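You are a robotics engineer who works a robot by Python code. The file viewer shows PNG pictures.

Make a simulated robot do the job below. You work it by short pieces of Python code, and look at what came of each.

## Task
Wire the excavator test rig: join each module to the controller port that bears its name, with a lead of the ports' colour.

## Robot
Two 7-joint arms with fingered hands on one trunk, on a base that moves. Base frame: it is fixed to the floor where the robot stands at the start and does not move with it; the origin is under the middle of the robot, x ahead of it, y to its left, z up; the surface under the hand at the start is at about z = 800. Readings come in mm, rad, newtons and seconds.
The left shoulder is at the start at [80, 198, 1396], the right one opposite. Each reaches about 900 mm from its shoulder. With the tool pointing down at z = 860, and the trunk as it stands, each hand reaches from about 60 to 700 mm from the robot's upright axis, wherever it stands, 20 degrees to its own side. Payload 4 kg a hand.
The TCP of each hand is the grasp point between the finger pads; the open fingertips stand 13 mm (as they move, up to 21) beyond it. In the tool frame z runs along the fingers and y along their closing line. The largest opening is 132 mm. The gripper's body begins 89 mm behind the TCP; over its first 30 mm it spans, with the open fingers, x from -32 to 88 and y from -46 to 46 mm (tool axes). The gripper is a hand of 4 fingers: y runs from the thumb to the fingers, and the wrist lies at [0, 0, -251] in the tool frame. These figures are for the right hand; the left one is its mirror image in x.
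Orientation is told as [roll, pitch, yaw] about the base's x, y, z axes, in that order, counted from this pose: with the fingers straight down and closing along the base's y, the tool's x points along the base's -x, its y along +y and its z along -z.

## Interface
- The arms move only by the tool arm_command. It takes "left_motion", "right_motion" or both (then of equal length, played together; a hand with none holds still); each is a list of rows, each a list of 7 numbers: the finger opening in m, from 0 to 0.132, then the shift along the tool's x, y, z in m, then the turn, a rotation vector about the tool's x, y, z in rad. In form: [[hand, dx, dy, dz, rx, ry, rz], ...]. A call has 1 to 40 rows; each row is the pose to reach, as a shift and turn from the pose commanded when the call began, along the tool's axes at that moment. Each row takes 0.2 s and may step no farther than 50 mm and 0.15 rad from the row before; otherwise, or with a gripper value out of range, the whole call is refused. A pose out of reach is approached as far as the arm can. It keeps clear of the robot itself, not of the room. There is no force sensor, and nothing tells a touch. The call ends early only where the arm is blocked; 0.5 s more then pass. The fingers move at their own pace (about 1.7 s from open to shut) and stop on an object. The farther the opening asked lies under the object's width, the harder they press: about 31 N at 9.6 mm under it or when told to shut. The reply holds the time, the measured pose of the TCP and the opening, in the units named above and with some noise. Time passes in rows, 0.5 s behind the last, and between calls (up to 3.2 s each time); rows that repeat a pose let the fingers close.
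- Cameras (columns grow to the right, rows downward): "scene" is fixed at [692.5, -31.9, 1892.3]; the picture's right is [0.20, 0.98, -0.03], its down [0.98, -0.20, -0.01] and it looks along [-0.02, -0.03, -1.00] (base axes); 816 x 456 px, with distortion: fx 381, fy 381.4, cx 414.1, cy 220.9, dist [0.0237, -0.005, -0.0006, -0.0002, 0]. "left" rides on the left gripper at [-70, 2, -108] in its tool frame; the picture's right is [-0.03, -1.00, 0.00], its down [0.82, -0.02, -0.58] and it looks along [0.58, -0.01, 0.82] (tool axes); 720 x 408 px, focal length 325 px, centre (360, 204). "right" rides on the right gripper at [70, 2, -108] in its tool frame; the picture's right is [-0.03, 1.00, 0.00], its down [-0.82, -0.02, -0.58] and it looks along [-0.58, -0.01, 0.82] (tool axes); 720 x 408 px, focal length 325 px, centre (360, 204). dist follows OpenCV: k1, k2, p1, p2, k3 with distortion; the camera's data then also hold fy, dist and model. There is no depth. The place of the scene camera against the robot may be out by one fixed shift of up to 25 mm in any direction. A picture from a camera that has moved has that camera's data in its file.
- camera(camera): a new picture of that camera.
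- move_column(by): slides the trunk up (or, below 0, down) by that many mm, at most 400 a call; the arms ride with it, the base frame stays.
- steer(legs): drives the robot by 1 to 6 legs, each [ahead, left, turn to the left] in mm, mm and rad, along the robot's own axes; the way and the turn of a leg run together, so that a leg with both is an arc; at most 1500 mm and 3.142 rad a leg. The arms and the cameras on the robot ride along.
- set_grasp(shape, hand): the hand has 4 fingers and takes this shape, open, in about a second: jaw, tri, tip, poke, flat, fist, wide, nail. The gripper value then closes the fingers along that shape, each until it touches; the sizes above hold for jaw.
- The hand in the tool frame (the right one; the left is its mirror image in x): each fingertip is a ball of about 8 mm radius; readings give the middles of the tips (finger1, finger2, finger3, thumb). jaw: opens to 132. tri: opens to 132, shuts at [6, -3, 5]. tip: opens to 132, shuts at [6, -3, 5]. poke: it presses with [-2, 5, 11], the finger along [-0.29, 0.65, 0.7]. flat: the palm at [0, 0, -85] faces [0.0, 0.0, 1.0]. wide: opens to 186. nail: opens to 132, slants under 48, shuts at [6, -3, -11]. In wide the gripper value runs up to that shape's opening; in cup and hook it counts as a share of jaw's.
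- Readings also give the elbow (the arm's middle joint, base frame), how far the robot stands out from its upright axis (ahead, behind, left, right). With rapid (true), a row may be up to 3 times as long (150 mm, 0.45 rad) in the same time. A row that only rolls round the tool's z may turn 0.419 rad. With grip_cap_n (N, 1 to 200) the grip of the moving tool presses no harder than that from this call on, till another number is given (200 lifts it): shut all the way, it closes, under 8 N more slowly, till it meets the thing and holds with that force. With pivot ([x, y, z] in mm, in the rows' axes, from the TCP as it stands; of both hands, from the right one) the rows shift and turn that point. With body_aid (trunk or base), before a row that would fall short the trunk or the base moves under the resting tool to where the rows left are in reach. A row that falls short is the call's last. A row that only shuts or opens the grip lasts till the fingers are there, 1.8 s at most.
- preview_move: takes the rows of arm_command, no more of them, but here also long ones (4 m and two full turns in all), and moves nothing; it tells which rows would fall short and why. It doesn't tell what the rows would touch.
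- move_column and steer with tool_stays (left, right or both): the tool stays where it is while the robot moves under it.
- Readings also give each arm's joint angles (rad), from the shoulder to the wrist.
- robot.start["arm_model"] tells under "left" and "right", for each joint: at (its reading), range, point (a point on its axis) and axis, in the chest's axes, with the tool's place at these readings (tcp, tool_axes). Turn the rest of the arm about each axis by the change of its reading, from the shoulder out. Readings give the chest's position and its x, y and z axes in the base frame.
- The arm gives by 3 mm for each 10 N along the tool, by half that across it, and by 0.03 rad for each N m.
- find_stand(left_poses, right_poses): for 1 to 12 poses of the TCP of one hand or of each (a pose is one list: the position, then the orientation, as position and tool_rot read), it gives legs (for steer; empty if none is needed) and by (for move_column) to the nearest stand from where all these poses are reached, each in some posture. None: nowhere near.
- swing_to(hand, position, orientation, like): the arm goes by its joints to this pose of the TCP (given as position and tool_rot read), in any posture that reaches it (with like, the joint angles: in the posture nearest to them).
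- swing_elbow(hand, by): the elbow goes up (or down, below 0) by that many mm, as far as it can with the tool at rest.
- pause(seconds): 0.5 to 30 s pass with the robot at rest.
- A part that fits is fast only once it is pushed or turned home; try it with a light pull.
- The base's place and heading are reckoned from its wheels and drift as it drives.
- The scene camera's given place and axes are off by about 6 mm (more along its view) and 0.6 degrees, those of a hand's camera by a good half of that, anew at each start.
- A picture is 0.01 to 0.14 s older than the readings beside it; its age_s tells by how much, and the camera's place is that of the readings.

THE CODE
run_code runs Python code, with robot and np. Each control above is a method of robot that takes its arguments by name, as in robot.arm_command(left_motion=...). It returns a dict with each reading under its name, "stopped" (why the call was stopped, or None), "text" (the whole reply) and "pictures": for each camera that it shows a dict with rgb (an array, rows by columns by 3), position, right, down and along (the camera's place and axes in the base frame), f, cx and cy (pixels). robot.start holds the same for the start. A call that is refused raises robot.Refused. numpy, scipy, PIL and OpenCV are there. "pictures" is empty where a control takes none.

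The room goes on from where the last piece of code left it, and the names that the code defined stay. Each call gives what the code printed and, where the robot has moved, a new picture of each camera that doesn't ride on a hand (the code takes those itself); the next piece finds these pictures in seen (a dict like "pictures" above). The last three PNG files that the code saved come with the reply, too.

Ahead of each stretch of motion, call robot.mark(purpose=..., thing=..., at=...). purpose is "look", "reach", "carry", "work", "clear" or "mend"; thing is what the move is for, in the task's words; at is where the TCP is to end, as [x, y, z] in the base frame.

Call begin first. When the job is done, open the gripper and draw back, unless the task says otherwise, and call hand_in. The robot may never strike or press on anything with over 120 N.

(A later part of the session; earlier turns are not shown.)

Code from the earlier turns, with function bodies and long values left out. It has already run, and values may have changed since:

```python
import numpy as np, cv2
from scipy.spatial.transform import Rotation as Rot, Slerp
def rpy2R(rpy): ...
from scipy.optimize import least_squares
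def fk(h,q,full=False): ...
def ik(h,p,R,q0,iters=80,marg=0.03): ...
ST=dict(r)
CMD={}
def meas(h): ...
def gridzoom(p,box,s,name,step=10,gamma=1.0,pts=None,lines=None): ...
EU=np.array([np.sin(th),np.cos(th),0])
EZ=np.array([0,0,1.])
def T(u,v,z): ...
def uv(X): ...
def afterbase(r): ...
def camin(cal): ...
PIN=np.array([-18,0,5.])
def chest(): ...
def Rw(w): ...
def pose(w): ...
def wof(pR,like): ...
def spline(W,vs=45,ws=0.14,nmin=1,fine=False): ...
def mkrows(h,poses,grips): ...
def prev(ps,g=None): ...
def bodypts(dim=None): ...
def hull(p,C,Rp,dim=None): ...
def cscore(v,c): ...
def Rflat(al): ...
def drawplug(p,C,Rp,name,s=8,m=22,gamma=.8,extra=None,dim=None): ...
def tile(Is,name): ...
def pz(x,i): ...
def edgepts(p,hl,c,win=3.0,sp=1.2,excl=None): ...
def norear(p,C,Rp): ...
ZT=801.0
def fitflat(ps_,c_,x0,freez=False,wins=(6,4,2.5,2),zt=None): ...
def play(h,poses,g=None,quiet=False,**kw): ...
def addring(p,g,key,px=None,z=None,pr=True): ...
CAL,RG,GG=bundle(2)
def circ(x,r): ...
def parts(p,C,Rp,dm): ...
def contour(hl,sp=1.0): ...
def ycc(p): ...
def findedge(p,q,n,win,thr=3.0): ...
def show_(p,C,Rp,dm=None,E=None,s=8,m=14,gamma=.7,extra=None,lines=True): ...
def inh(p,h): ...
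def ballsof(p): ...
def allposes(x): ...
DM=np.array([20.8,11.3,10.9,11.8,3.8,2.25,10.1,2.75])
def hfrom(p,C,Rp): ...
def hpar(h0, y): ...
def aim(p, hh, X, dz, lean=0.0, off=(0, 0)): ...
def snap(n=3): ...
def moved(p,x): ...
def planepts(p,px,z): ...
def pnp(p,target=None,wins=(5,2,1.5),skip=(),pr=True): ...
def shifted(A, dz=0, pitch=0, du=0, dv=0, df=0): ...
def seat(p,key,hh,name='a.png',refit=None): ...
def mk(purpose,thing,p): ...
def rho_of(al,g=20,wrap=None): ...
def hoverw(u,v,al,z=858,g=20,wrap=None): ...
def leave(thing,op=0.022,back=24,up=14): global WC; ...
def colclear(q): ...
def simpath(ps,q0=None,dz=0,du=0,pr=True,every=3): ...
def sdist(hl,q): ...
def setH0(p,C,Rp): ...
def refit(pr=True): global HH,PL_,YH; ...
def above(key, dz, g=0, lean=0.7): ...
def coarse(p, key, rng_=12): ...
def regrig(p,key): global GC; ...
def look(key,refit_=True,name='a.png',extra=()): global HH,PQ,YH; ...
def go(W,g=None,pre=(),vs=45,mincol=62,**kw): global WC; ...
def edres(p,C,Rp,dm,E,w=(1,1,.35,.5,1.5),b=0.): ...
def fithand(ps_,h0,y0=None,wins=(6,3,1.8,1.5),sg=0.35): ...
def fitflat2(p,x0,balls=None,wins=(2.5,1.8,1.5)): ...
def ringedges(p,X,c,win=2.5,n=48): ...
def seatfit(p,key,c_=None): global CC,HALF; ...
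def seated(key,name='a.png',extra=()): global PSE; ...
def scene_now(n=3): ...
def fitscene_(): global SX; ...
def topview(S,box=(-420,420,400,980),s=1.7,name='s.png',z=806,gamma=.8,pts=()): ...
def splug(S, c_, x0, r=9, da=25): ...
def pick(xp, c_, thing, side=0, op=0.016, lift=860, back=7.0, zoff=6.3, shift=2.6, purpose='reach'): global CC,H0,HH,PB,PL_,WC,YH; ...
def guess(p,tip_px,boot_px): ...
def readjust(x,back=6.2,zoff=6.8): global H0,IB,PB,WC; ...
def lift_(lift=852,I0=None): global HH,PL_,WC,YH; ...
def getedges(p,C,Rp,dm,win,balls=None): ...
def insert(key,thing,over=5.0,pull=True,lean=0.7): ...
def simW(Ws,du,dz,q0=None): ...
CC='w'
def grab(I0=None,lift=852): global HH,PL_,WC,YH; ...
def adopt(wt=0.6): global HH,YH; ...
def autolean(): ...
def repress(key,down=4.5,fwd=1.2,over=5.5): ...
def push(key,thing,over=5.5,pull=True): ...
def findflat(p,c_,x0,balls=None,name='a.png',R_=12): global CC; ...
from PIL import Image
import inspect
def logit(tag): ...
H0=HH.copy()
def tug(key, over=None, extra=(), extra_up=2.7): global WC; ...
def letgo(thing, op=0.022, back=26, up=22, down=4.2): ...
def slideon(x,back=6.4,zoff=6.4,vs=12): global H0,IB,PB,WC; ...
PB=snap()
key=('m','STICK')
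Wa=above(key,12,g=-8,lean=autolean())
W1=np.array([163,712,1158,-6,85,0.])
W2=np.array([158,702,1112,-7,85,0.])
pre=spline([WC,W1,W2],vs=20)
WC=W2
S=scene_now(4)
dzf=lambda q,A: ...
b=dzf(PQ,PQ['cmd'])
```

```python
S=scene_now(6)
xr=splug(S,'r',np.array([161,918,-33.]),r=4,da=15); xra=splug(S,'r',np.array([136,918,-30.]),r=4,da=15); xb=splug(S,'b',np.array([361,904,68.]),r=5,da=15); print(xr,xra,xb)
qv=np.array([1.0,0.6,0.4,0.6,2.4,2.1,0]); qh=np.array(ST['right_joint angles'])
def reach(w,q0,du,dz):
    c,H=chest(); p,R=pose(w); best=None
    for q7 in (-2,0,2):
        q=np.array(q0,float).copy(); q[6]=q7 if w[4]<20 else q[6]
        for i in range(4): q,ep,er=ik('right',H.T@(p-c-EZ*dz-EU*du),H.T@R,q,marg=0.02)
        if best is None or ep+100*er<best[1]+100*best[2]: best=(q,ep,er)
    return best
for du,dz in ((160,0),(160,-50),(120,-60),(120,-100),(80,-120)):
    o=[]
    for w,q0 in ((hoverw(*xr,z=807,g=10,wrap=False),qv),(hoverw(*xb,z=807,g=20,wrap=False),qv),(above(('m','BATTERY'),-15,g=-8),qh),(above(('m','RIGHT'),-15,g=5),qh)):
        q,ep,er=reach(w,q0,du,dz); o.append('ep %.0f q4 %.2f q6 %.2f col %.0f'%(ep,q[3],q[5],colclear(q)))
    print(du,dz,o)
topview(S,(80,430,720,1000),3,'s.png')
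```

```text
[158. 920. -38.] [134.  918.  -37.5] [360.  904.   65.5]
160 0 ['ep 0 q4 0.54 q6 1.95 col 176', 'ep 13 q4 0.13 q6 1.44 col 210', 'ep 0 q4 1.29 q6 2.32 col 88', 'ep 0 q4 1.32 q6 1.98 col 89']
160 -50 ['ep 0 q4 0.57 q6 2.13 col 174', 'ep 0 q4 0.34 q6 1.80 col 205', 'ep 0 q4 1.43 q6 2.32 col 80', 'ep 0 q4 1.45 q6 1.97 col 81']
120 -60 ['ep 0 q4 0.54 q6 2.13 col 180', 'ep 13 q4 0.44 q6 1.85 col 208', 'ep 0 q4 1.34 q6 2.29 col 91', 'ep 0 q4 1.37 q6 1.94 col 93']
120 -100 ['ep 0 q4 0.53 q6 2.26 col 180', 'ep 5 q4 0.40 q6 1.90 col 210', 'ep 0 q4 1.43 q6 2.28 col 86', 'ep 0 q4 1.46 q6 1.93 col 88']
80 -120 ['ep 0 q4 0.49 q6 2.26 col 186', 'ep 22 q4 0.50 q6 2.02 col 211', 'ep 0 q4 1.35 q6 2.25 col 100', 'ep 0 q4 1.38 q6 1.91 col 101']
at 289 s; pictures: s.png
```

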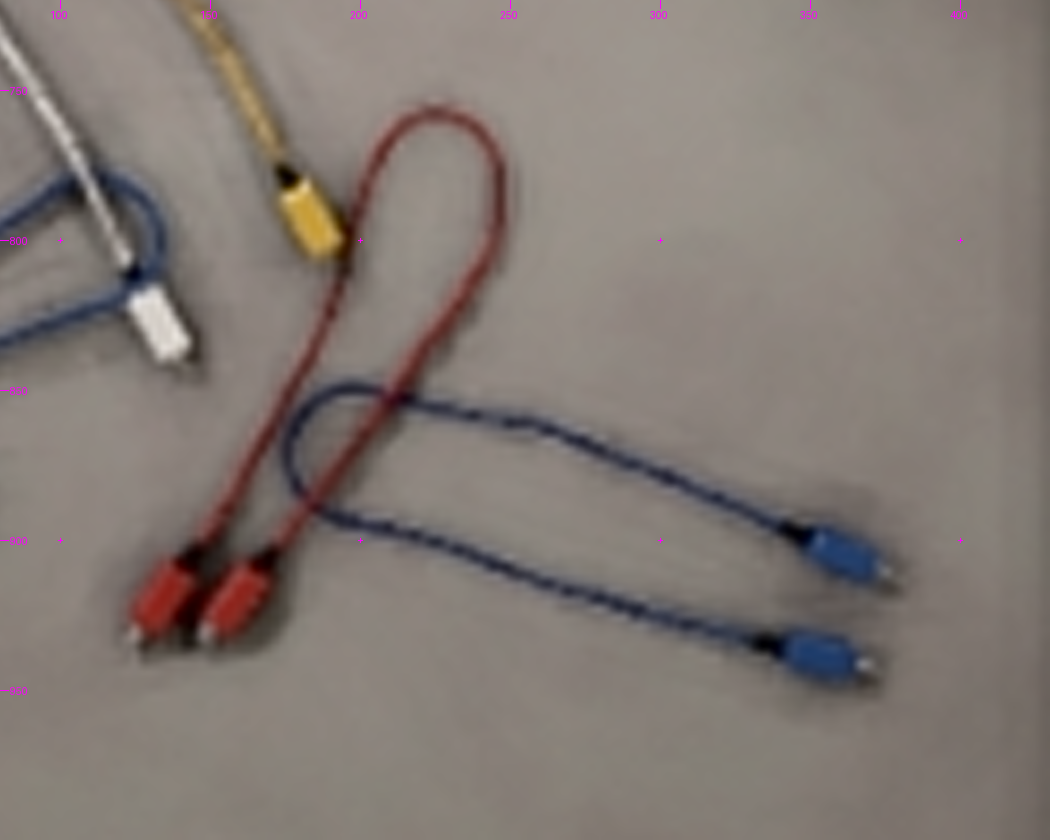

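```python
def tug(key,over=None,extra=(),extra_up=4.0):
    global WC
    A=CMD['right']; b=dzf(PQ,PQ['cmd']); d=float(np.clip(dzf(seatfit(PSE,key)[0],A)-b,2,9))
    play('right',[shifted(A,x) for x in (d*.6,d+1.2,d+extra_up)],grip_cap_n=12)
    e,z,I=seated(key,extra=extra)
    print('push gave %.1f, pull gives %.1f'%(d,dzf(seatfit(PSE,key)[0],CMD['right'])-b)); WC=wof(CMD['right'],WC); return z
def letgo(thing,op=0.022,back=26,up=22,down=7.7,dy=0):
    # seat it once more, open, draw back
    global WC
    A=CMD['right']; B=shifted(A,-down); play('right',[shifted(A,-down*.55),B],quiet=True,grip_cap_n=200)
    N=shifted(B,3.2); E=shifted(N,up,1.5,df=-back); mk('clear',thing,E[0])
    play('right',[N],op,quiet=True,grip_cap_n=200)
    play('right',[shifted(N,up*.25,.5,df=-back*.4),E],op); WC=wof(E,[0,0,0,0,90,0])
def after(key):
    p=snap(4); q,Cs,Rs,z,gap=seatfit(p,key); print('free plug: boot %.2f front %.2f'%(z,gap)); return show_(q,Cs,Rs,None,None,s=5,m=14)
letgo('yellow plug in STICK module'); I=after(key)
Wh=hoverw(*xr,z=852,g=10,wrap=False); Wp=Wh+[-160,0,50,0,0,0]; r=Wh[5]
mk('reach','red lead',pose(Wh)[0])
go([[130,562,955,-8,70,r*.06],[75,760,965,0,32,r*.55],Wp],0.018,mincol=55)
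afterbase(robot.steer(legs=[[160,0,0]])); afterbase(robot.move_column(by=-50)); WC=wof(CMD['right'],WC); print(WC)
PH=snap(); xp=findflat(PH,'r',xr,R_=6,name='b.png'); I.save('a.png'); gridzoom(PH,(200,0,520,240),3.6,'h.png',step=20,gamma=.7)
```

```text
t 291.1 pinch [130.1 529.1 870.4] err [-0.4  1.3 -1.3] [0.008 0.005 0.002] q [-0.208, -0.504, 0.574, 1.408, 0.677, 2.456, -0.88] zc 1270.9 p1 [ 19.2   5.1 -19.5   5.2] p2 [ 19.1 -18.5]
free plug: boot -0.12 front 0.90
widened 1 col 61
t 297.6 pinch [  1.3 918.2 901.3] err [-1.   3.7 -0.8] [-0.003 -0.005  0.003] q [1.382, 0.869, 0.024, 1.044, 2.154, 2.501, 1.442] zc 1270.7 p1 [ 16.8   5.1 -16.2   4.8] p2 [ 17.1 -16.5]
base uv [-13.973 133.717] psi 90.0614754712574 stopped None out [403.0, 275.0, 334.0, 829.0]
R [179.434 904.184 908.1  ] L [296.97   50.074 905.4  ]
right t 299.7 pos [921.8, -5.5, 908.1] rot [0.002, -0.006, -0.865] w 16.3 stopped None
  q [1.381, 0.867, 0.024, 1.045, 2.154, 2.501, 1.44] chest [131.1, -38.0, 1270.9] tips [[18.0, 17.1, 5.4], [-18.5, 16.8, 5.1], [-18.7, -16.2, 4.8], [19.0, -16.5, 5.2]]
base uv [-14.091 133.639] psi 90.0614754712574 stopped None out [402.0, 275.0, 334.0, 829.0]
R [177.015 902.842 858.1  ] L [293.686  47.99  856.9  ]
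right t 300.9 pos [920.0, -7.6, 858.1] rot [0.003, -0.006, -0.865] w 16.3 stopped None
  q [1.381, 0.871, 0.019, 1.044, 2.161, 2.492, 1.447] chest [130.2, -37.5, 1222.3] tips [[18.0, 17.1, 5.4], [-18.5, 16.8, 5.1], [-18.7, -16.2, 4.8], [19.0, -16.5, 5.2]]
[ 165.928  917.06   853.208   10.       0.358 -227.994]
plug [164.4 918.8 -38.5] edges [104, 16, 24, 0, 6] res 0.84 OK
at 301 s; pictures: scene, b.png, a.png, h.png
```

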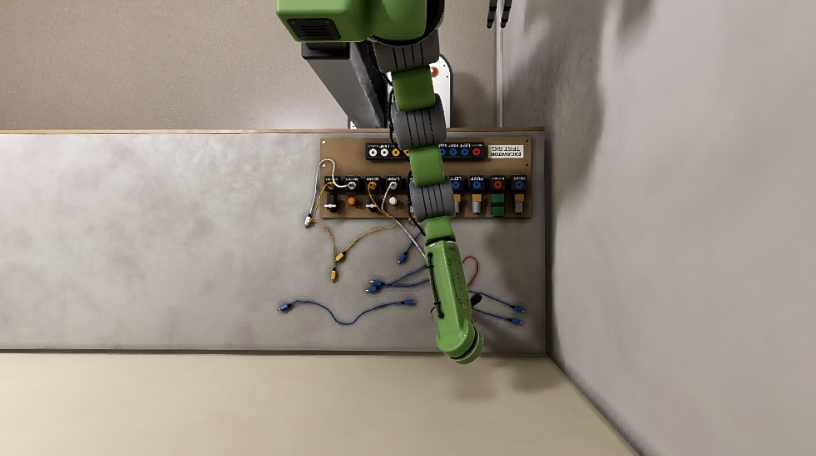

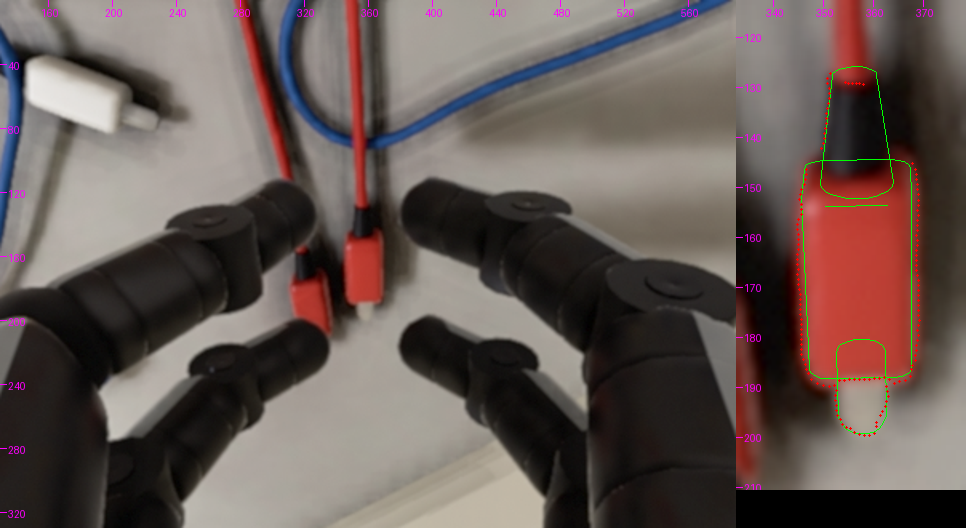

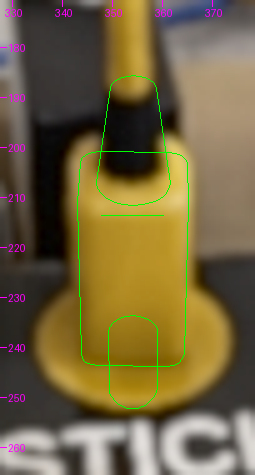

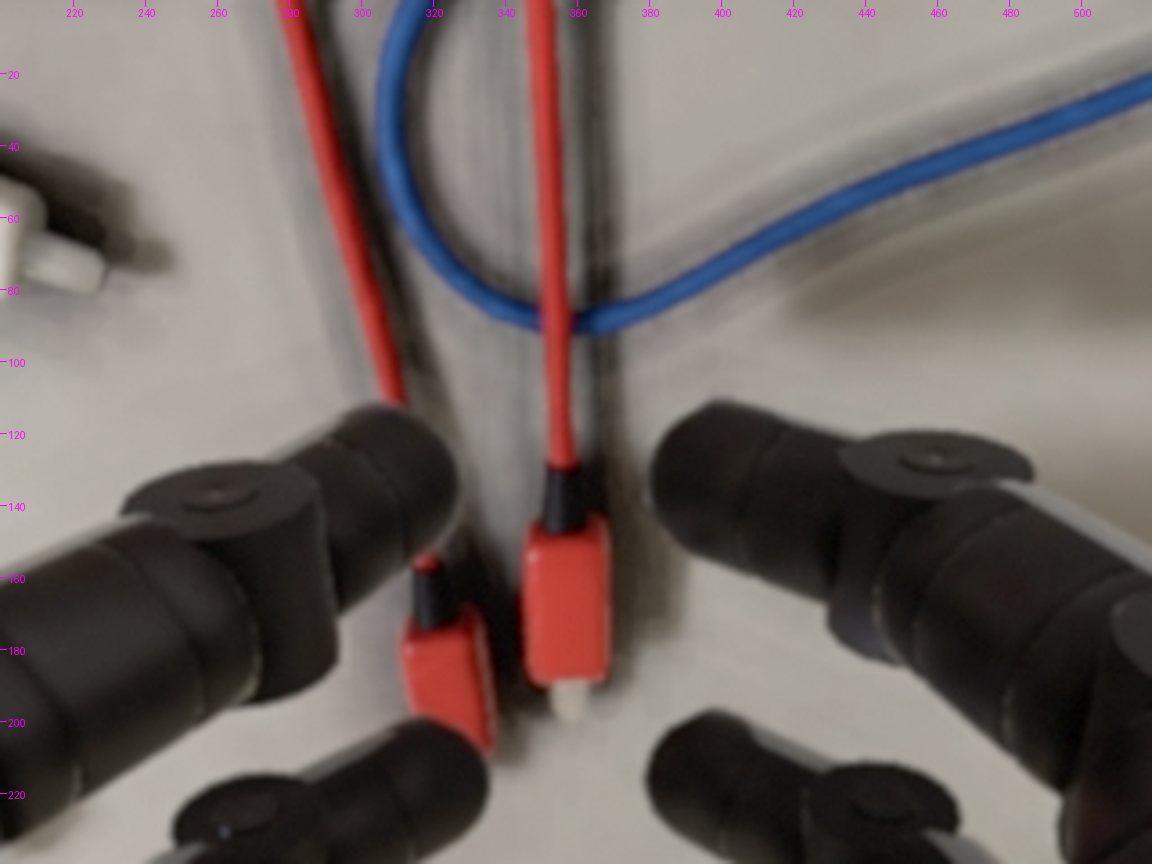

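```python
def down(xp,c_,thing,side,shift,back=6.2,zoff=6.2,drho=0,op=0.0135):
    global WC,H0,PB,CC,IB
    CC=c_; al=xp[2]; a=Rflat(al)[:,0]; pT,RT=meas('right'); CMD['right']=(np.r_[pT[:2],CMD['right'][0][2]],RT); WC=wof(CMD['right'],WC)
    pin=uv(T(xp[0],xp[1],0)-back*a)[:2]; rho=rho_of(al,WC[3],False); rho+=360*round((WC[5]-rho)/360)
    aw=-side*uv(Rw(np.r_[0,0,0,WC[3],0,rho])[:,1])[:2]; o=lambda f:[WC[3],0,rho+f*drho]
    W1=np.r_[pin+aw*.15*shift,min(826,WC[2]-3),o(0)]; W2=np.r_[pin+aw*.2*shift,ZT+16,o(0)]; W25=np.r_[pin+aw*.8*shift,ZT+12,o(.6)]; W3=np.r_[pin+aw*shift,ZT+zoff,o(1)]
    ps=spline([WC,W1],vs=14)+[pose(W2),pose(W25),pose(W3)]
    if not prev(ps): raise RuntimeError('no reach')
    mk('reach',thing,ps[-1][0]); r=play('right',ps,op,grip_cap_n=12); WC=W3
    PB=snap(); pT,RT=PB['tool']; g=uv(pT+RT@np.array([-18-back,0,7.7])); x=np.array([g[0],g[1],al+drho])
    x=fitflat([PB],c_,x,wins=(6,4,2.5,2))[0][:3]
    x,(C,Rp),E=fitflat2(PB,x,ballsof(PB)); H0=setH0(PB,C,Rp)
    print('on table',x.round(1),'H0',H0[:3].round(1),np.degrees(H0[5]).round(1),'zfit',hfrom(PB,C,Rp)[2].round(1)); IB=show_(PB,C,Rp,None,E,s=5,m=16)
    tile([IB,gridzoom(PB,(270,70,440,290),2.8,None,step=0,gamma=.6)],'a.png'); return x
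x=down(xp,'r','red lead',side=-1,shift=5.0,drho=-3)
```

```text
t 302.3 pinch [172.5 917.3 812.4] err [0.3 0.2 5.2] [ 0.003  0.001 -0.003] q [1.372, 0.897, -0.066, 0.977, 2.313, 2.279, 1.665] zc 1222.0 p1 [ 13.7   4.9 -14.1   5.2] p2 [ 15.2 -16.3]
on table [168.6 921.9 -37.4] H0 [-21.6   0.3   7.7] -3.9 zfit 10.9
at 302 s; pictures: scene, a.png
```

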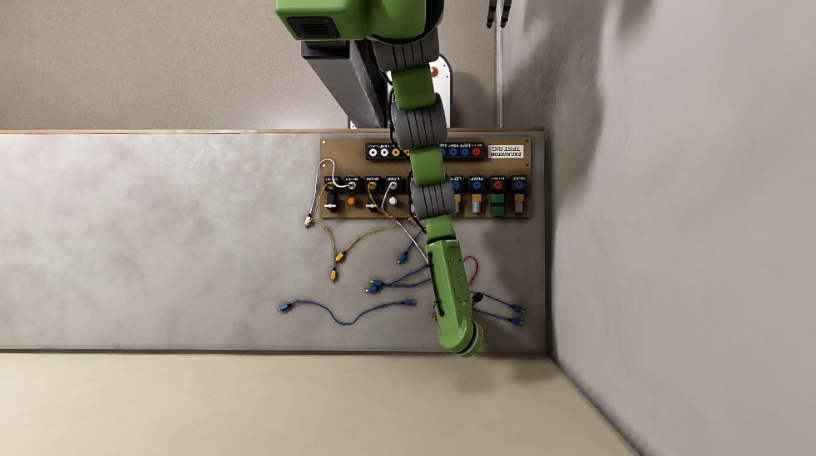

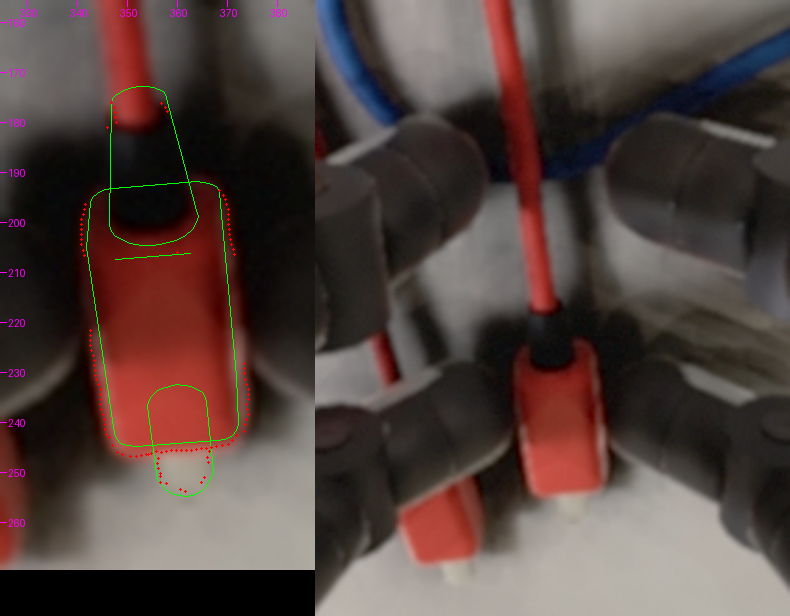

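```python
def fit6(ps_,x0,pitch0=0.1,balls=True,wins=(4,3,2,1.5),roll0=0.):
    # plug lying on the table, its rear raised (pitch) and rolled; it touches the table with its front lower edge
    def mkp(y):
        R=Rflat(y[2])@Rot.from_rotvec([0,y[3],0]).as_matrix()@Rot.from_rotvec([y[4],0,0]).as_matrix()
        cs=np.array([[a,b,c] for a in (-1,1) for b in (-1,1) for c in (-1,1)])*(DM[:3]/2-.6); h=-(cs@R.T)[:,2].min()+.6
        return T(y[0],y[1],ZT+h+y[5]),R
    y=np.r_[x0[:3],pitch0,roll0,0,0]
    for win in wins:
        E=[getedges(p,*mkp(y),DM,win,ballsof(p) if balls else None) for p in ps_]
        y=least_squares(lambda z:np.concatenate([edres(p,*mkp(z),DM,e,w=(1,1,.5,.7,1),b=z[6]) for p,e in zip(ps_,E)]+[np.repeat([z[5]/1.5,z[6]/.7,z[4]/.3],12)*.25]),y,loss='soft_l1',f_scale=.8,x_scale=[1,1,2,.04,.04,1,1]).x
    return y,mkp(y),E
print(uv(Rflat(0)[:,2]))
sg=1 if (Rflat(0)@Rot.from_rotvec([0,.1,0]).as_matrix())[2,0]<0 else -1; print(sg)
Is=[]
for p,x0 in ((PH,xp),(PB,x)):
    y,(C,Rp),E=fit6([p],x0,pitch0=.12*sg); print(y[:3].round(1),np.degrees(y[3:5]).round(1),y[5:].round(2),'in tool',hfrom(p,C,Rp)[:3].round(1),np.degrees(hfrom(p,C,Rp)[3:]).round(1)); Is.append(show_(p,C,Rp,None,E[0],s=6,m=14))
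tile(Is,'a.png')
```

```text
[0. 0. 1.]
1
[165.  918.  -38.8] [ 3.3 -0.8] [0.7  0.96] in tool [-19.   -0.3  50.4] [0.9 3.7 0.8]
[168.6 922.  -37.8] [ 4.1 -0.3] [-0.42  1.59] in tool [-24.1   0.2  10.6] [ 0.3  4.  -3.5]
at 302 s; pictures: a.png
```

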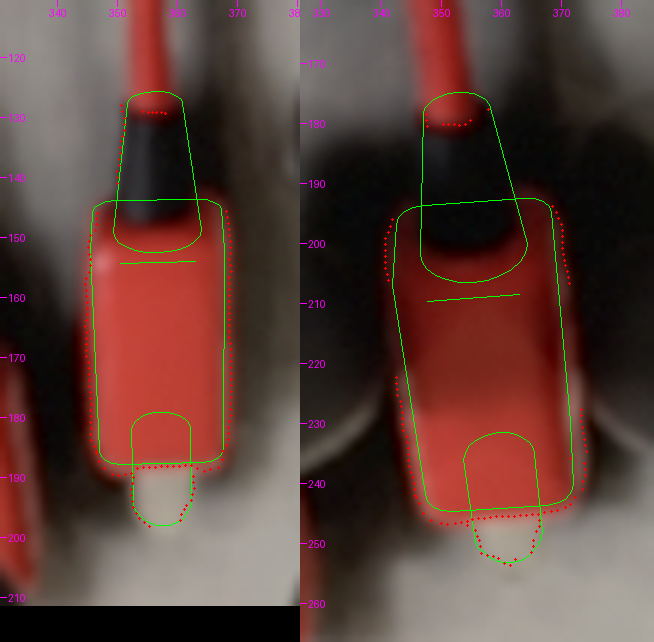

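```python
tot=WC[3]+WC[5]; gam=tot+180; Wn=np.r_[WC[:3],gam,-5,-180]; R0=Rw(WC); R1=Rw(Wn); print(Wn,np.degrees(Rot.from_matrix(R0.T@R1).as_rotvec()))
Wn[:2]+=0.8*uv(R0[:,1])[:2]+0.3*uv(R0[:,0])[:2]; Wn[2]=ZT+6.4
play('right',[pose(Wn)],0.0135); WC=Wn
PB=snap(); y,(C,Rp),E=fit6([PB],x,pitch0=.07); h=hfrom(PB,C,Rp); print(y[:3].round(1),np.degrees(y[3:5]).round(1),y[5:].round(2),'in tool',h[:3].round(1),np.degrees(h[3:]).round(1))
IB=show_(PB,C,Rp,None,E[0],s=5,m=16); tile([IB,gridzoom(PB,(270,70,440,290),2.8,None,step=0,gamma=.6)],'a.png')
```

```text
[ 172.191  917.018  807.2    -41.525   -5.    -180.   ] [-0.  5.  0.]
t 303.0 pinch [166.6 904.2 809.3] err [-0.4  1.8  1.3] [ 0.003 -0.002  0.927] q [1.4, 0.986, -0.099, 0.859, 2.393, 2.26, 1.663] zc 1221.6 p1 [ 13.7   4.9 -14.9   4.7] p2 [ 15.2 -13. ]
[178.7 921.5   8.3] [-29.   -2.6] [-0.35  0.  ] in tool [-4.5 16.2  3.4] [ -24.6  -28.5 -100. ]
at 303 s; pictures: scene, a.png
```

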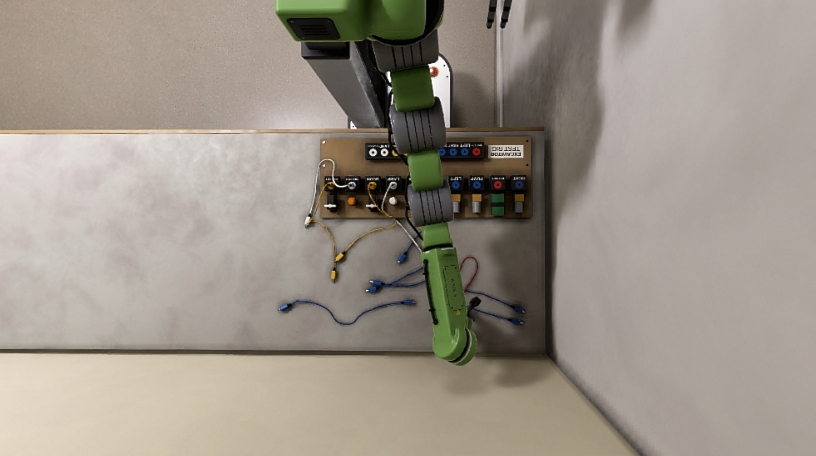

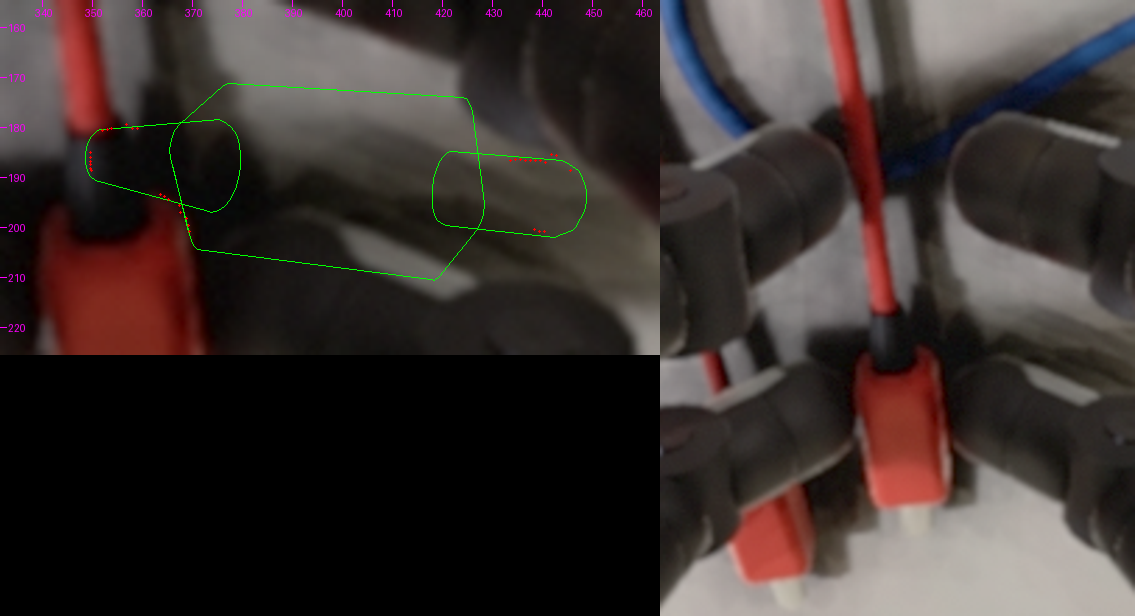

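```python
print({k:v for k,v in ST.items() if k.startswith('right')})
p_,R_=CMD['right']; print(R_.round(3)); print(meas('right')[1].round(3)); c,H=chest(); print((H@fk('right',np.array(ST['right_joint angles']))[1]).round(3))
```

```text
{'right_position': [924.6, -1.2, 815.2], 'right_tool_rot': [-0.003, 0.087, -0.927], 'right_gripper_width': 13.2, 'right_shape': 'tip', 'right_fingertips': [[18.1, 15.2, 5.4], [-17.7, 13.7, 4.9], [-18.2, -14.9, 4.7], [18.0, -13.0, 5.2]], 'right_joint angles': [1.4, 0.986, -0.099, 0.859, 2.393, 2.26, 1.663], 'right_elbow': [628.8, -10.9, 1052.1], "right joints allow a turn about the tool's z of": [1.222, -4.712]}
[[-0.598  0.8   -0.052]
 [ 0.797  0.601  0.07 ]
 [ 0.087  0.    -0.996]]
[[ 0.28   0.958 -0.055]
 [ 0.959 -0.277  0.068]
 [ 0.05  -0.071 -0.996]]
[[-0.6    0.798 -0.053]
 [ 0.796  0.602  0.067]
 [ 0.085 -0.002 -0.996]]
at 303 s; pictures: none, as the robot has not moved
```

```python
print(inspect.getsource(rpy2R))
R0=np.diag([-1.,1,-1])
import types,dis
used=set()
def names(c):
    for i in dis.get_instructions(c):
        if i.opname in('LOAD_GLOBAL',): used.add(i.argval)
    for k in c.co_consts:
        if isinstance(k,types.CodeType): names(k)
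for k,v in list(globals().items()):
    if isinstance(v,types.FunctionType) and v.__globals__ is globals(): names(v.__code__)
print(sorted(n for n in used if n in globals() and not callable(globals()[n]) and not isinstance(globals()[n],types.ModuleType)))
print(meas('right')[1].round(3))
PB=snap(); y,(C,Rp),E=fit6([PB],x,pitch0=.07); h=hfrom(PB,C,Rp); print(y[:3].round(1),np.degrees(y[3:5]).round(1),y[5:].round(2),'in tool',h[:3].round(1),np.degrees(h[3:]).round(1), uv(PB['tool'][0]+PB['tool'][1]@PIN))
IB=show_(PB,C,Rp,None,E[0],s=5,m=16); IB.save('a.png')
```

```text
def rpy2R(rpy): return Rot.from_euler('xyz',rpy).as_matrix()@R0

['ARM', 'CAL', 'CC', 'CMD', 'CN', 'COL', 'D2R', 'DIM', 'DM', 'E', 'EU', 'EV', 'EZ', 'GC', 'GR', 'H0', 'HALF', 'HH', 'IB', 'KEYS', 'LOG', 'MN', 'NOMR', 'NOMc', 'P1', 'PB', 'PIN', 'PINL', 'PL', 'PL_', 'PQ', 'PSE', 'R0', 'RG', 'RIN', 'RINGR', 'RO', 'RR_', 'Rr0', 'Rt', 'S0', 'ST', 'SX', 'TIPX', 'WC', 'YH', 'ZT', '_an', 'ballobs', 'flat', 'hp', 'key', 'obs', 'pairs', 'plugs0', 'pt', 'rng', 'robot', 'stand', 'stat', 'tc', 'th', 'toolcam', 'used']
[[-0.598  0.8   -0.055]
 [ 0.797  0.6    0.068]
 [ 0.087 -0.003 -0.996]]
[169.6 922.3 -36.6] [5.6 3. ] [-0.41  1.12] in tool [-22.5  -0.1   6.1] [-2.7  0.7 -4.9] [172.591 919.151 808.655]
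at 303 s; pictures: a.png
```

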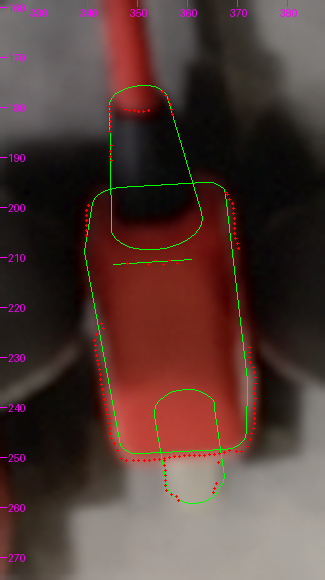

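```python
c_=camin(CAL)[0]; H0=h.copy(); H0[:3]=c_+(h[:3]-c_)*(6.7-c_[2])/(h[2]-c_[2]); H0[3:5]=0; print(H0); CC='r'
grab(IB,lift=850)
p=snap(); Image.fromarray(p['rgb']).save('h.png')
```

```text
[-22.961  -0.151   6.7     0.      0.     -0.085]
t 306.1 pinch [174.  916.6 848.9] err [ 1.  -0.7 -1. ] [ 0.005  0.002 -0.001] q [1.398, 0.956, -0.016, 0.922, 2.248, 2.475, 1.524] zc 1222.3 p1 [  9.8   5.5 -12.4   4.6] p2 [ 3.4 -4.4]
in hand [-0.33 -0.36 -0.12] [ 0.1 -3.1  4.4] [59, 35, 19, 0, 6]
at 306 s; pictures: scene, a.png, h.png
```

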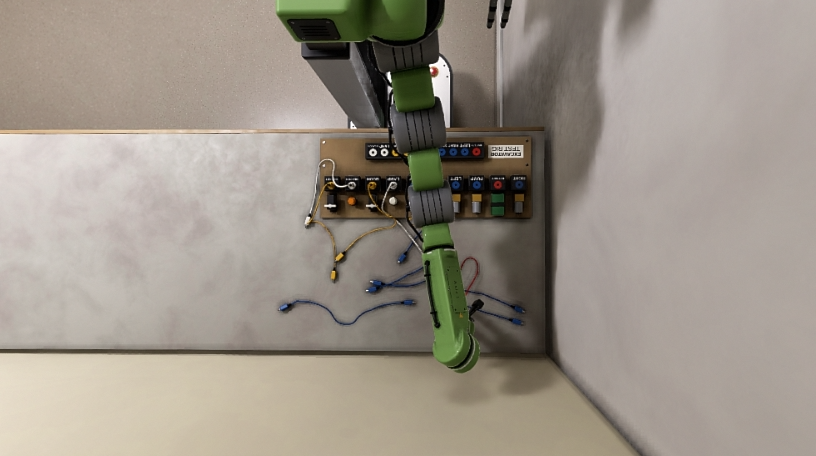

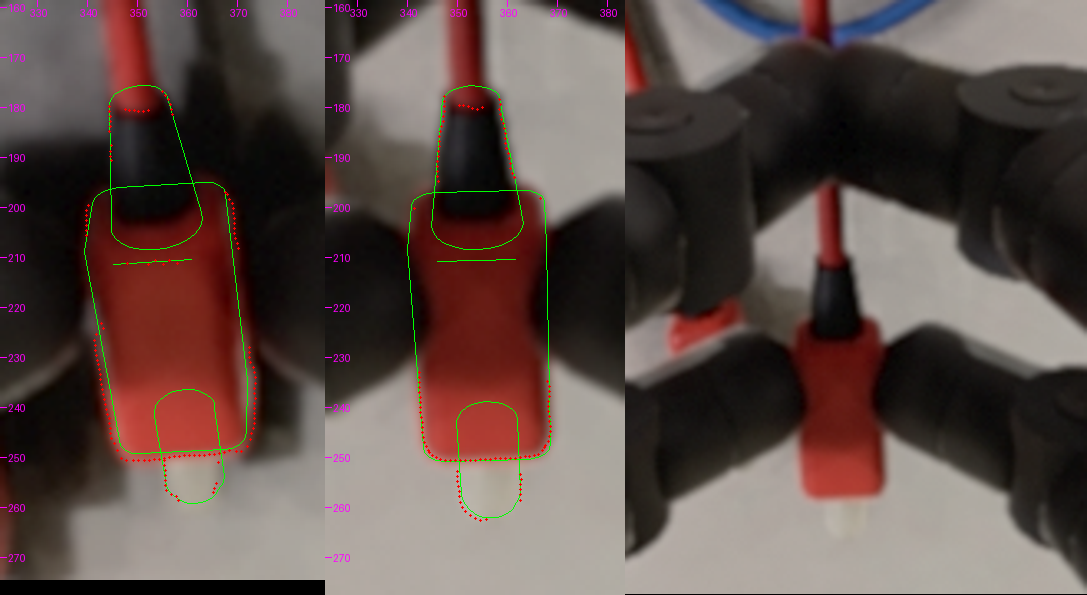

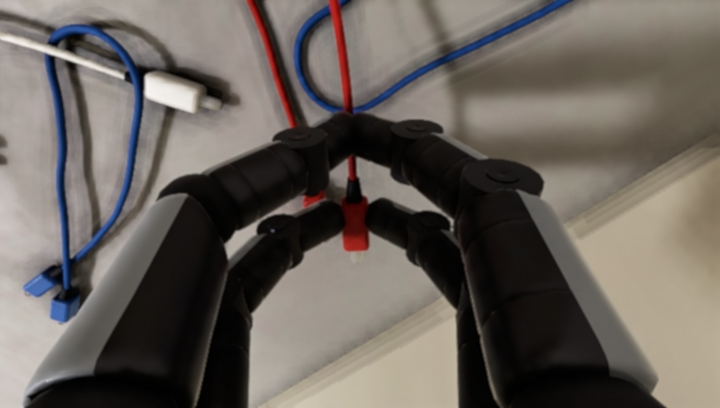

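```python
key=('m','BATTERY'); Wa=above(key,12,g=-8,lean=autolean()); print(Wa)
p1=[[215,885,930,-25,14,-168],[280,805,1060,-10,52,-88],[300,725,1172,-5,85,0]]
p2=[[297,708,1112,-7,85,0],[301,645,1005,-10,84,0],[302,578,912,-9,Wa[4],0],Wa]
ps=spline([WC]+p1,vs=30)+spline([p1[-1]]+p2,vs=30); print(len(ps),simpath(ps,every=4)[1:])
mk('carry','red lead',pose(Wa)[0]); go(p1,vs=30,mincol=55)
S=scene_now(1); topview(S,(-100,450,550,1000),1.8,'s.png')
```

```text
[299.677 554.718 870.21   -8.     91.4     0.   ]
0 [1.37 0.89 0.04 1.   2.15 2.56 1.42] dq 0.11 col 184 elb [ 124.  615. 1045.] wr [ 183.  907. 1118.] 
4 [1.21 0.52 0.48 1.24 1.69 2.81 0.77] dq 0.12 col 172 elb [ 155.  561. 1015.] wr [ 248.  805. 1177.] 
8 [1.08 0.29 0.71 1.41 1.62 2.67 0.39] dq 0.09 col 160 elb [167. 516. 999.] wr [ 276.  721. 1201.] 
12 [0.98 0.14 0.83 1.53 1.64 2.49 0.02] dq 0.10 col 151 elb [170. 484. 990.] wr [ 289.  661. 1211.] 
16 [ 0.88  0.01  0.93  1.62  1.64  2.3  -0.37] dq 0.10 col 142 elb [169. 455. 984.] wr [ 297.  608. 1218.] 
20 [ 0.76 -0.11  1.02  1.69  1.62  2.09 -0.76] dq 0.10 col 124 elb [166. 427. 979.] wr [ 303.  557. 1221.] 
24 [ 0.64 -0.22  1.09  1.73  1.56  1.9  -1.14] dq 0.10 col 106 elb [160. 401. 977.] wr [ 311.  513. 1220.] 
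28 [ 0.51 -0.33  1.16  1.74  1.46  1.73 -1.52] dq 0.09 col 88 elb [151. 380. 976.] wr [ 321.  476. 1213.] 
32 [ 0.43 -0.45  1.02  1.79  1.32  1.71 -1.35] dq 0.08 col 68 elb [111. 352. 949.] wr [ 329.  452. 1141.] 
36 [ 0.21 -0.55  0.87  1.76  1.05  1.93 -1.13] dq 0.06 col 56 elb [ 66. 333. 931.] wr [ 345.  393. 1045.] 
40 [-0.04 -0.56  0.68  1.57  0.74  2.2  -0.91] dq 0.08 col 69 elb [ 35. 334. 917.] wr [342. 322. 919.] 
42 [-0.12 -0.54  0.63  1.5   0.69  2.31 -0.87] dq 0.03 col 76 elb [ 32. 337. 914.] wr [335. 301. 882.] 
43 (np.int64(0), np.float64(55.559556398418756), np.float64(913.9631038419227))
t 312.5 pinch [ 301.5  723.2 1173. ] err [ 1.6 -1.8  1. ] [-0.006  0.002 -0.002] q [0.503, -0.354, 1.189, 1.716, 1.443, 1.702, -1.546] zc 1221.5 p1 [  9.8   5.5 -12.4   4.6] p2 [ 3.4 -4.4]
at 313 s; pictures: scene, s.png
```

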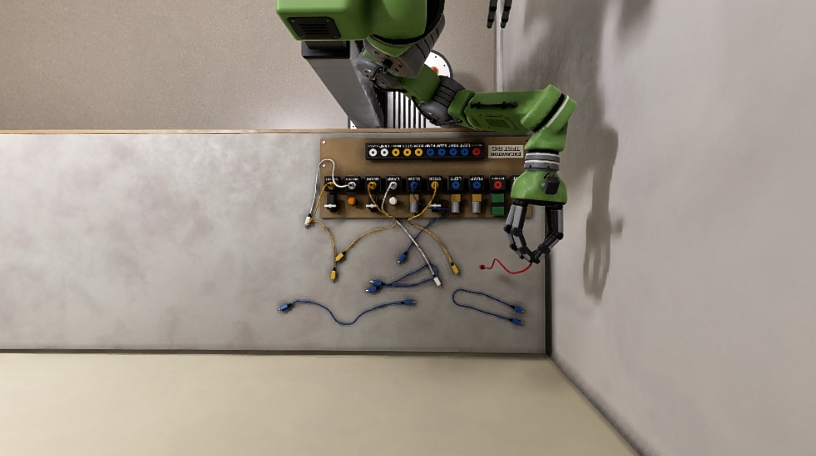

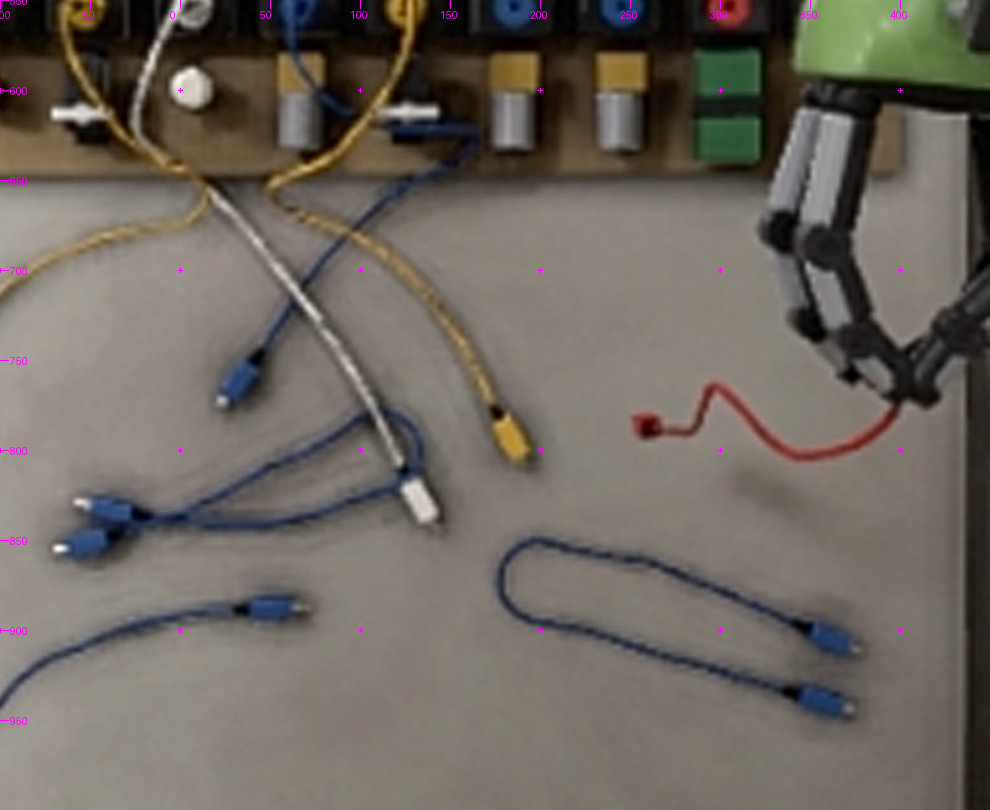

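```python
W1=np.array([328,708,1160,3,85,0.]); W2=np.array([332,700,1110,4,85,0.])
pre=spline([WC,W1,W2],vs=18); WC=W2
p2=[[322,642,1005,-5,84,0],[304,578,912,-8,Wa[4],0],Wa]
print(simpath(pre+spline([W2]+p2,vs=36),every=3)[1:])
go(p2,pre=pre,vs=36,mincol=50)
regrig(snap(),key); look(key)
S=scene_now(4); topview(S,(-300,450,380,1030),1.6,'s.png')
```

```text
0 [ 0.5  -0.37  1.19  1.74  1.49  1.68 -1.55] dq 0.05 col 82 elb [145. 372. 977.] wr [ 320.  467. 1211.] 
3 [ 0.45 -0.46  1.11  1.83  1.57  1.59 -1.45] dq 0.05 col 67 elb [118. 354. 958.] wr [ 314.  448. 1175.] 
6 [ 0.4  -0.51  1.02  1.84  1.48  1.59 -1.32] dq 0.08 col 60 elb [ 98. 343. 946.] wr [ 322.  438. 1135.] 
9 [ 0.2  -0.56  0.87  1.76  1.13  1.85 -1.09] dq 0.10 col 55 elb [ 65. 330. 930.] wr [ 344.  387. 1044.] 
12 [-0.02 -0.58  0.69  1.6   0.78  2.14 -0.89] dq 0.11 col 66 elb [ 33. 331. 918.] wr [340. 326. 927.] 
14 [-0.11 -0.55  0.63  1.5   0.7   2.3  -0.86] dq 0.05 col 75 elb [ 32. 335. 914.] wr [335. 301. 882.] 
(np.int64(0), np.float64(55.10011327425231), np.float64(913.7829576704603))
t 320.1 pinch [300.9 555.2 869.2] err [ 1.3  0.5 -1. ] [-0.005 -0.002 -0.004] q [-0.112, -0.543, 0.639, 1.485, 0.7, 2.306, -0.866] zc 1221.8 p1 [  9.8   5.5 -12.4   4.6] p2 [ 3.4 -4.4]
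rig moved [4. 0.] GC [ 2.913 -0.604 -0.003]
pnp d [ 0.01 -0.03  0.7 ] rot [0.    0.001 0.   ] {'mSTICK': (38, np.float64(-0.03)), 'mLEFT': (14, np.float64(-0.02)), 'mBATTERY': (48, np.float64(-0.1))} med 0.08
refit [-0.81 -0.42 -0.4 ] [ 0.2 -7.5  4.4] tip moves [-0.42 -0.06 -2.26]
tip-socket [-3.35 -0.61 11.69] axis [-0.5 -1.9]
at 320 s; pictures: scene, a.png, s.png
```

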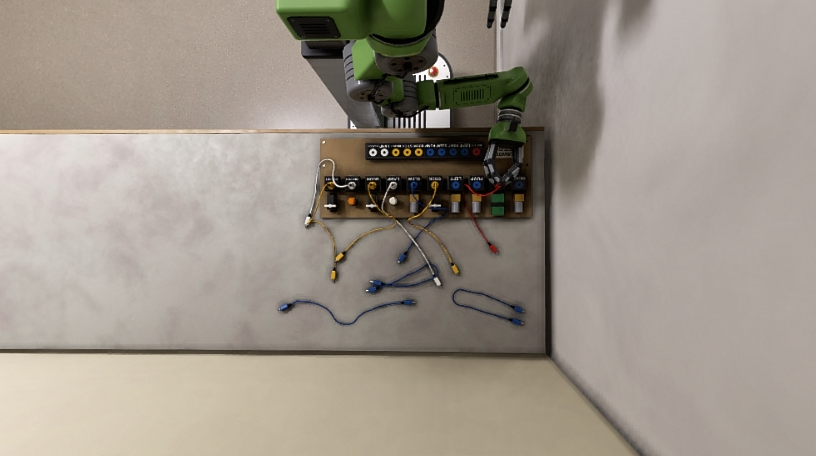

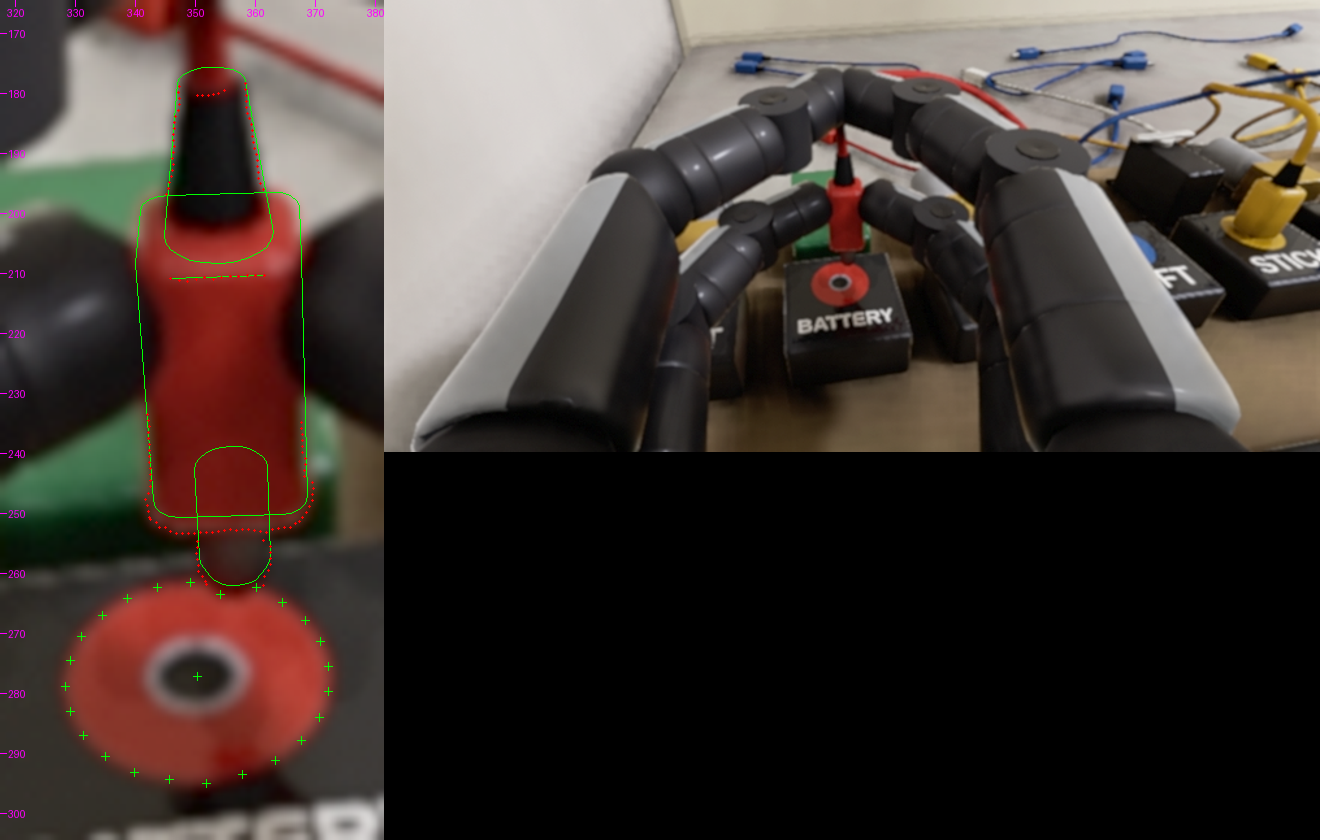

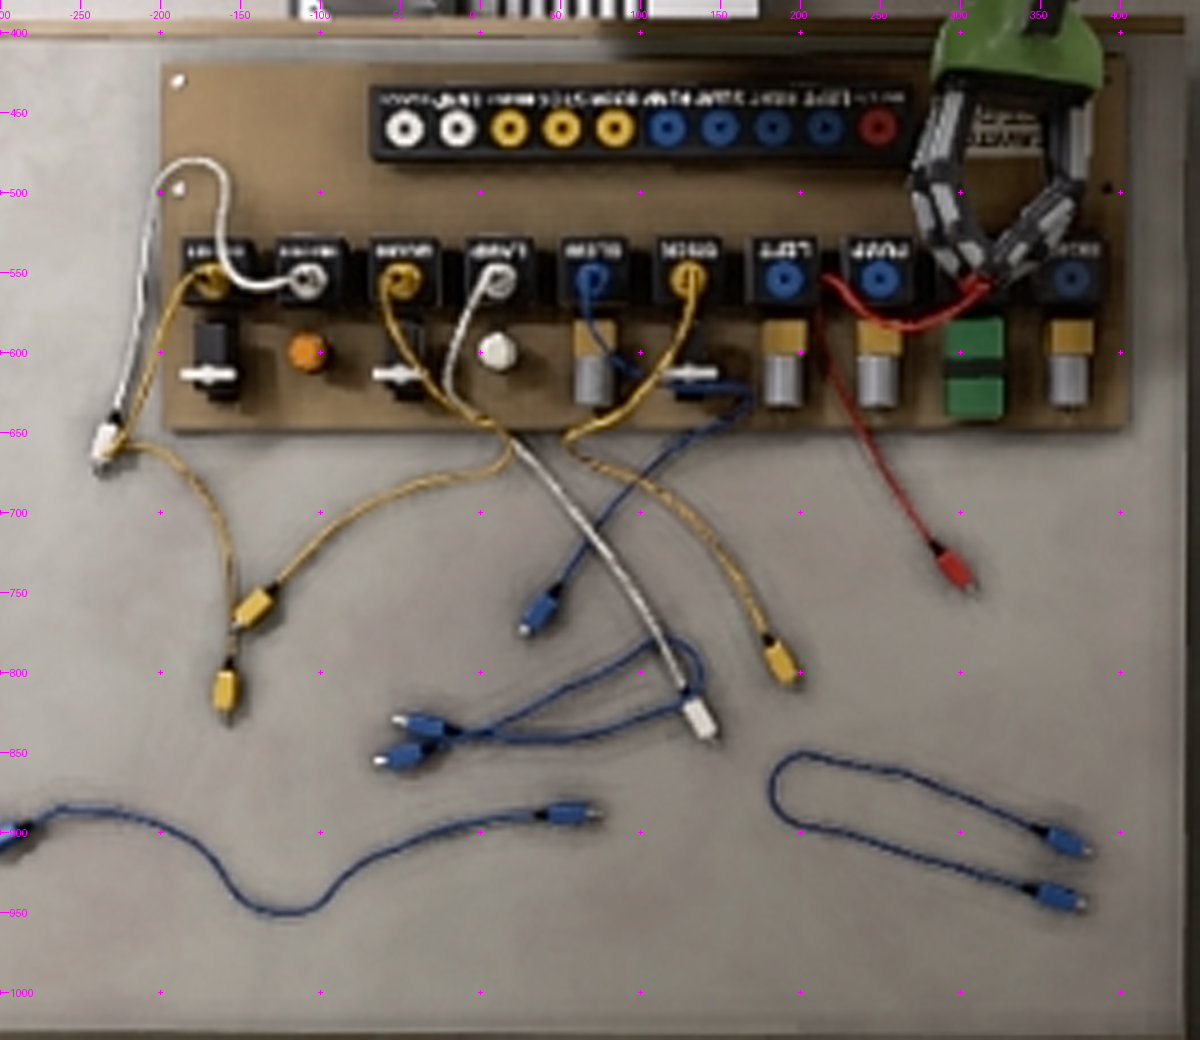

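```python
adopt(0.45); print(autolean()); insert(key,'red plug in BATTERY module',over=5.5,lean=autolean())
```

```text
2.4
t 321.0 pinch [304.3 555.1 859.4] err [ 1.8 -0.6 -1.9] [-0.003  0.002 -0.003] q [-0.106, -0.513, 0.607, 1.442, 0.686, 2.299, -0.806] zc 1221.8 p1 [  9.8   5.5 -12.4   4.6] p2 [ 3.4 -4.4]
pnp d [-1.4   1.71  1.15] rot [ 0.002  0.001 -0.   ] {'mSTICK': (31, np.float64(0.05)), 'mLEFT': (35, np.float64(-0.06)), 'mBATTERY': (41, np.float64(-0.13))} med 0.10
tip-socket [-0.84  0.8   2.09] axis [ 0.4 -2.2]
t 323.3 pinch [303.3 554.7 849.7] err [-0.1 -0.2  5.2] [-0.003  0.006  0.   ] q [-0.11, -0.499, 0.595, 1.421, 0.707, 2.304, -0.784] zc 1222.5 p1 [  9.1   3.9 -10.2   4. ] p2 [ 3.4 -2.8]
hand: tip if no slip [ 0.28 -1.92 -8.35]  boot 0.31 front 1.05 rings 3
t 324.4 pinch [304.7 554.3 851.9] err [ 1.4 -0.4 -2.8] [-0.004 -0.003 -0.006] q [-0.112, -0.51, 0.606, 1.436, 0.707, 2.309, -0.806] zc 1221.7 p1 [  9.1   3.9 -10.2   4. ] p2 [ 3.4 -4.3]
hand: tip if no slip [ 0.16 -1.18 -6.  ]  boot 2.49 front 2.35 rings 3
push gave 6.4, pull gives -1.6
at 324 s; pictures: scene, a.png
```

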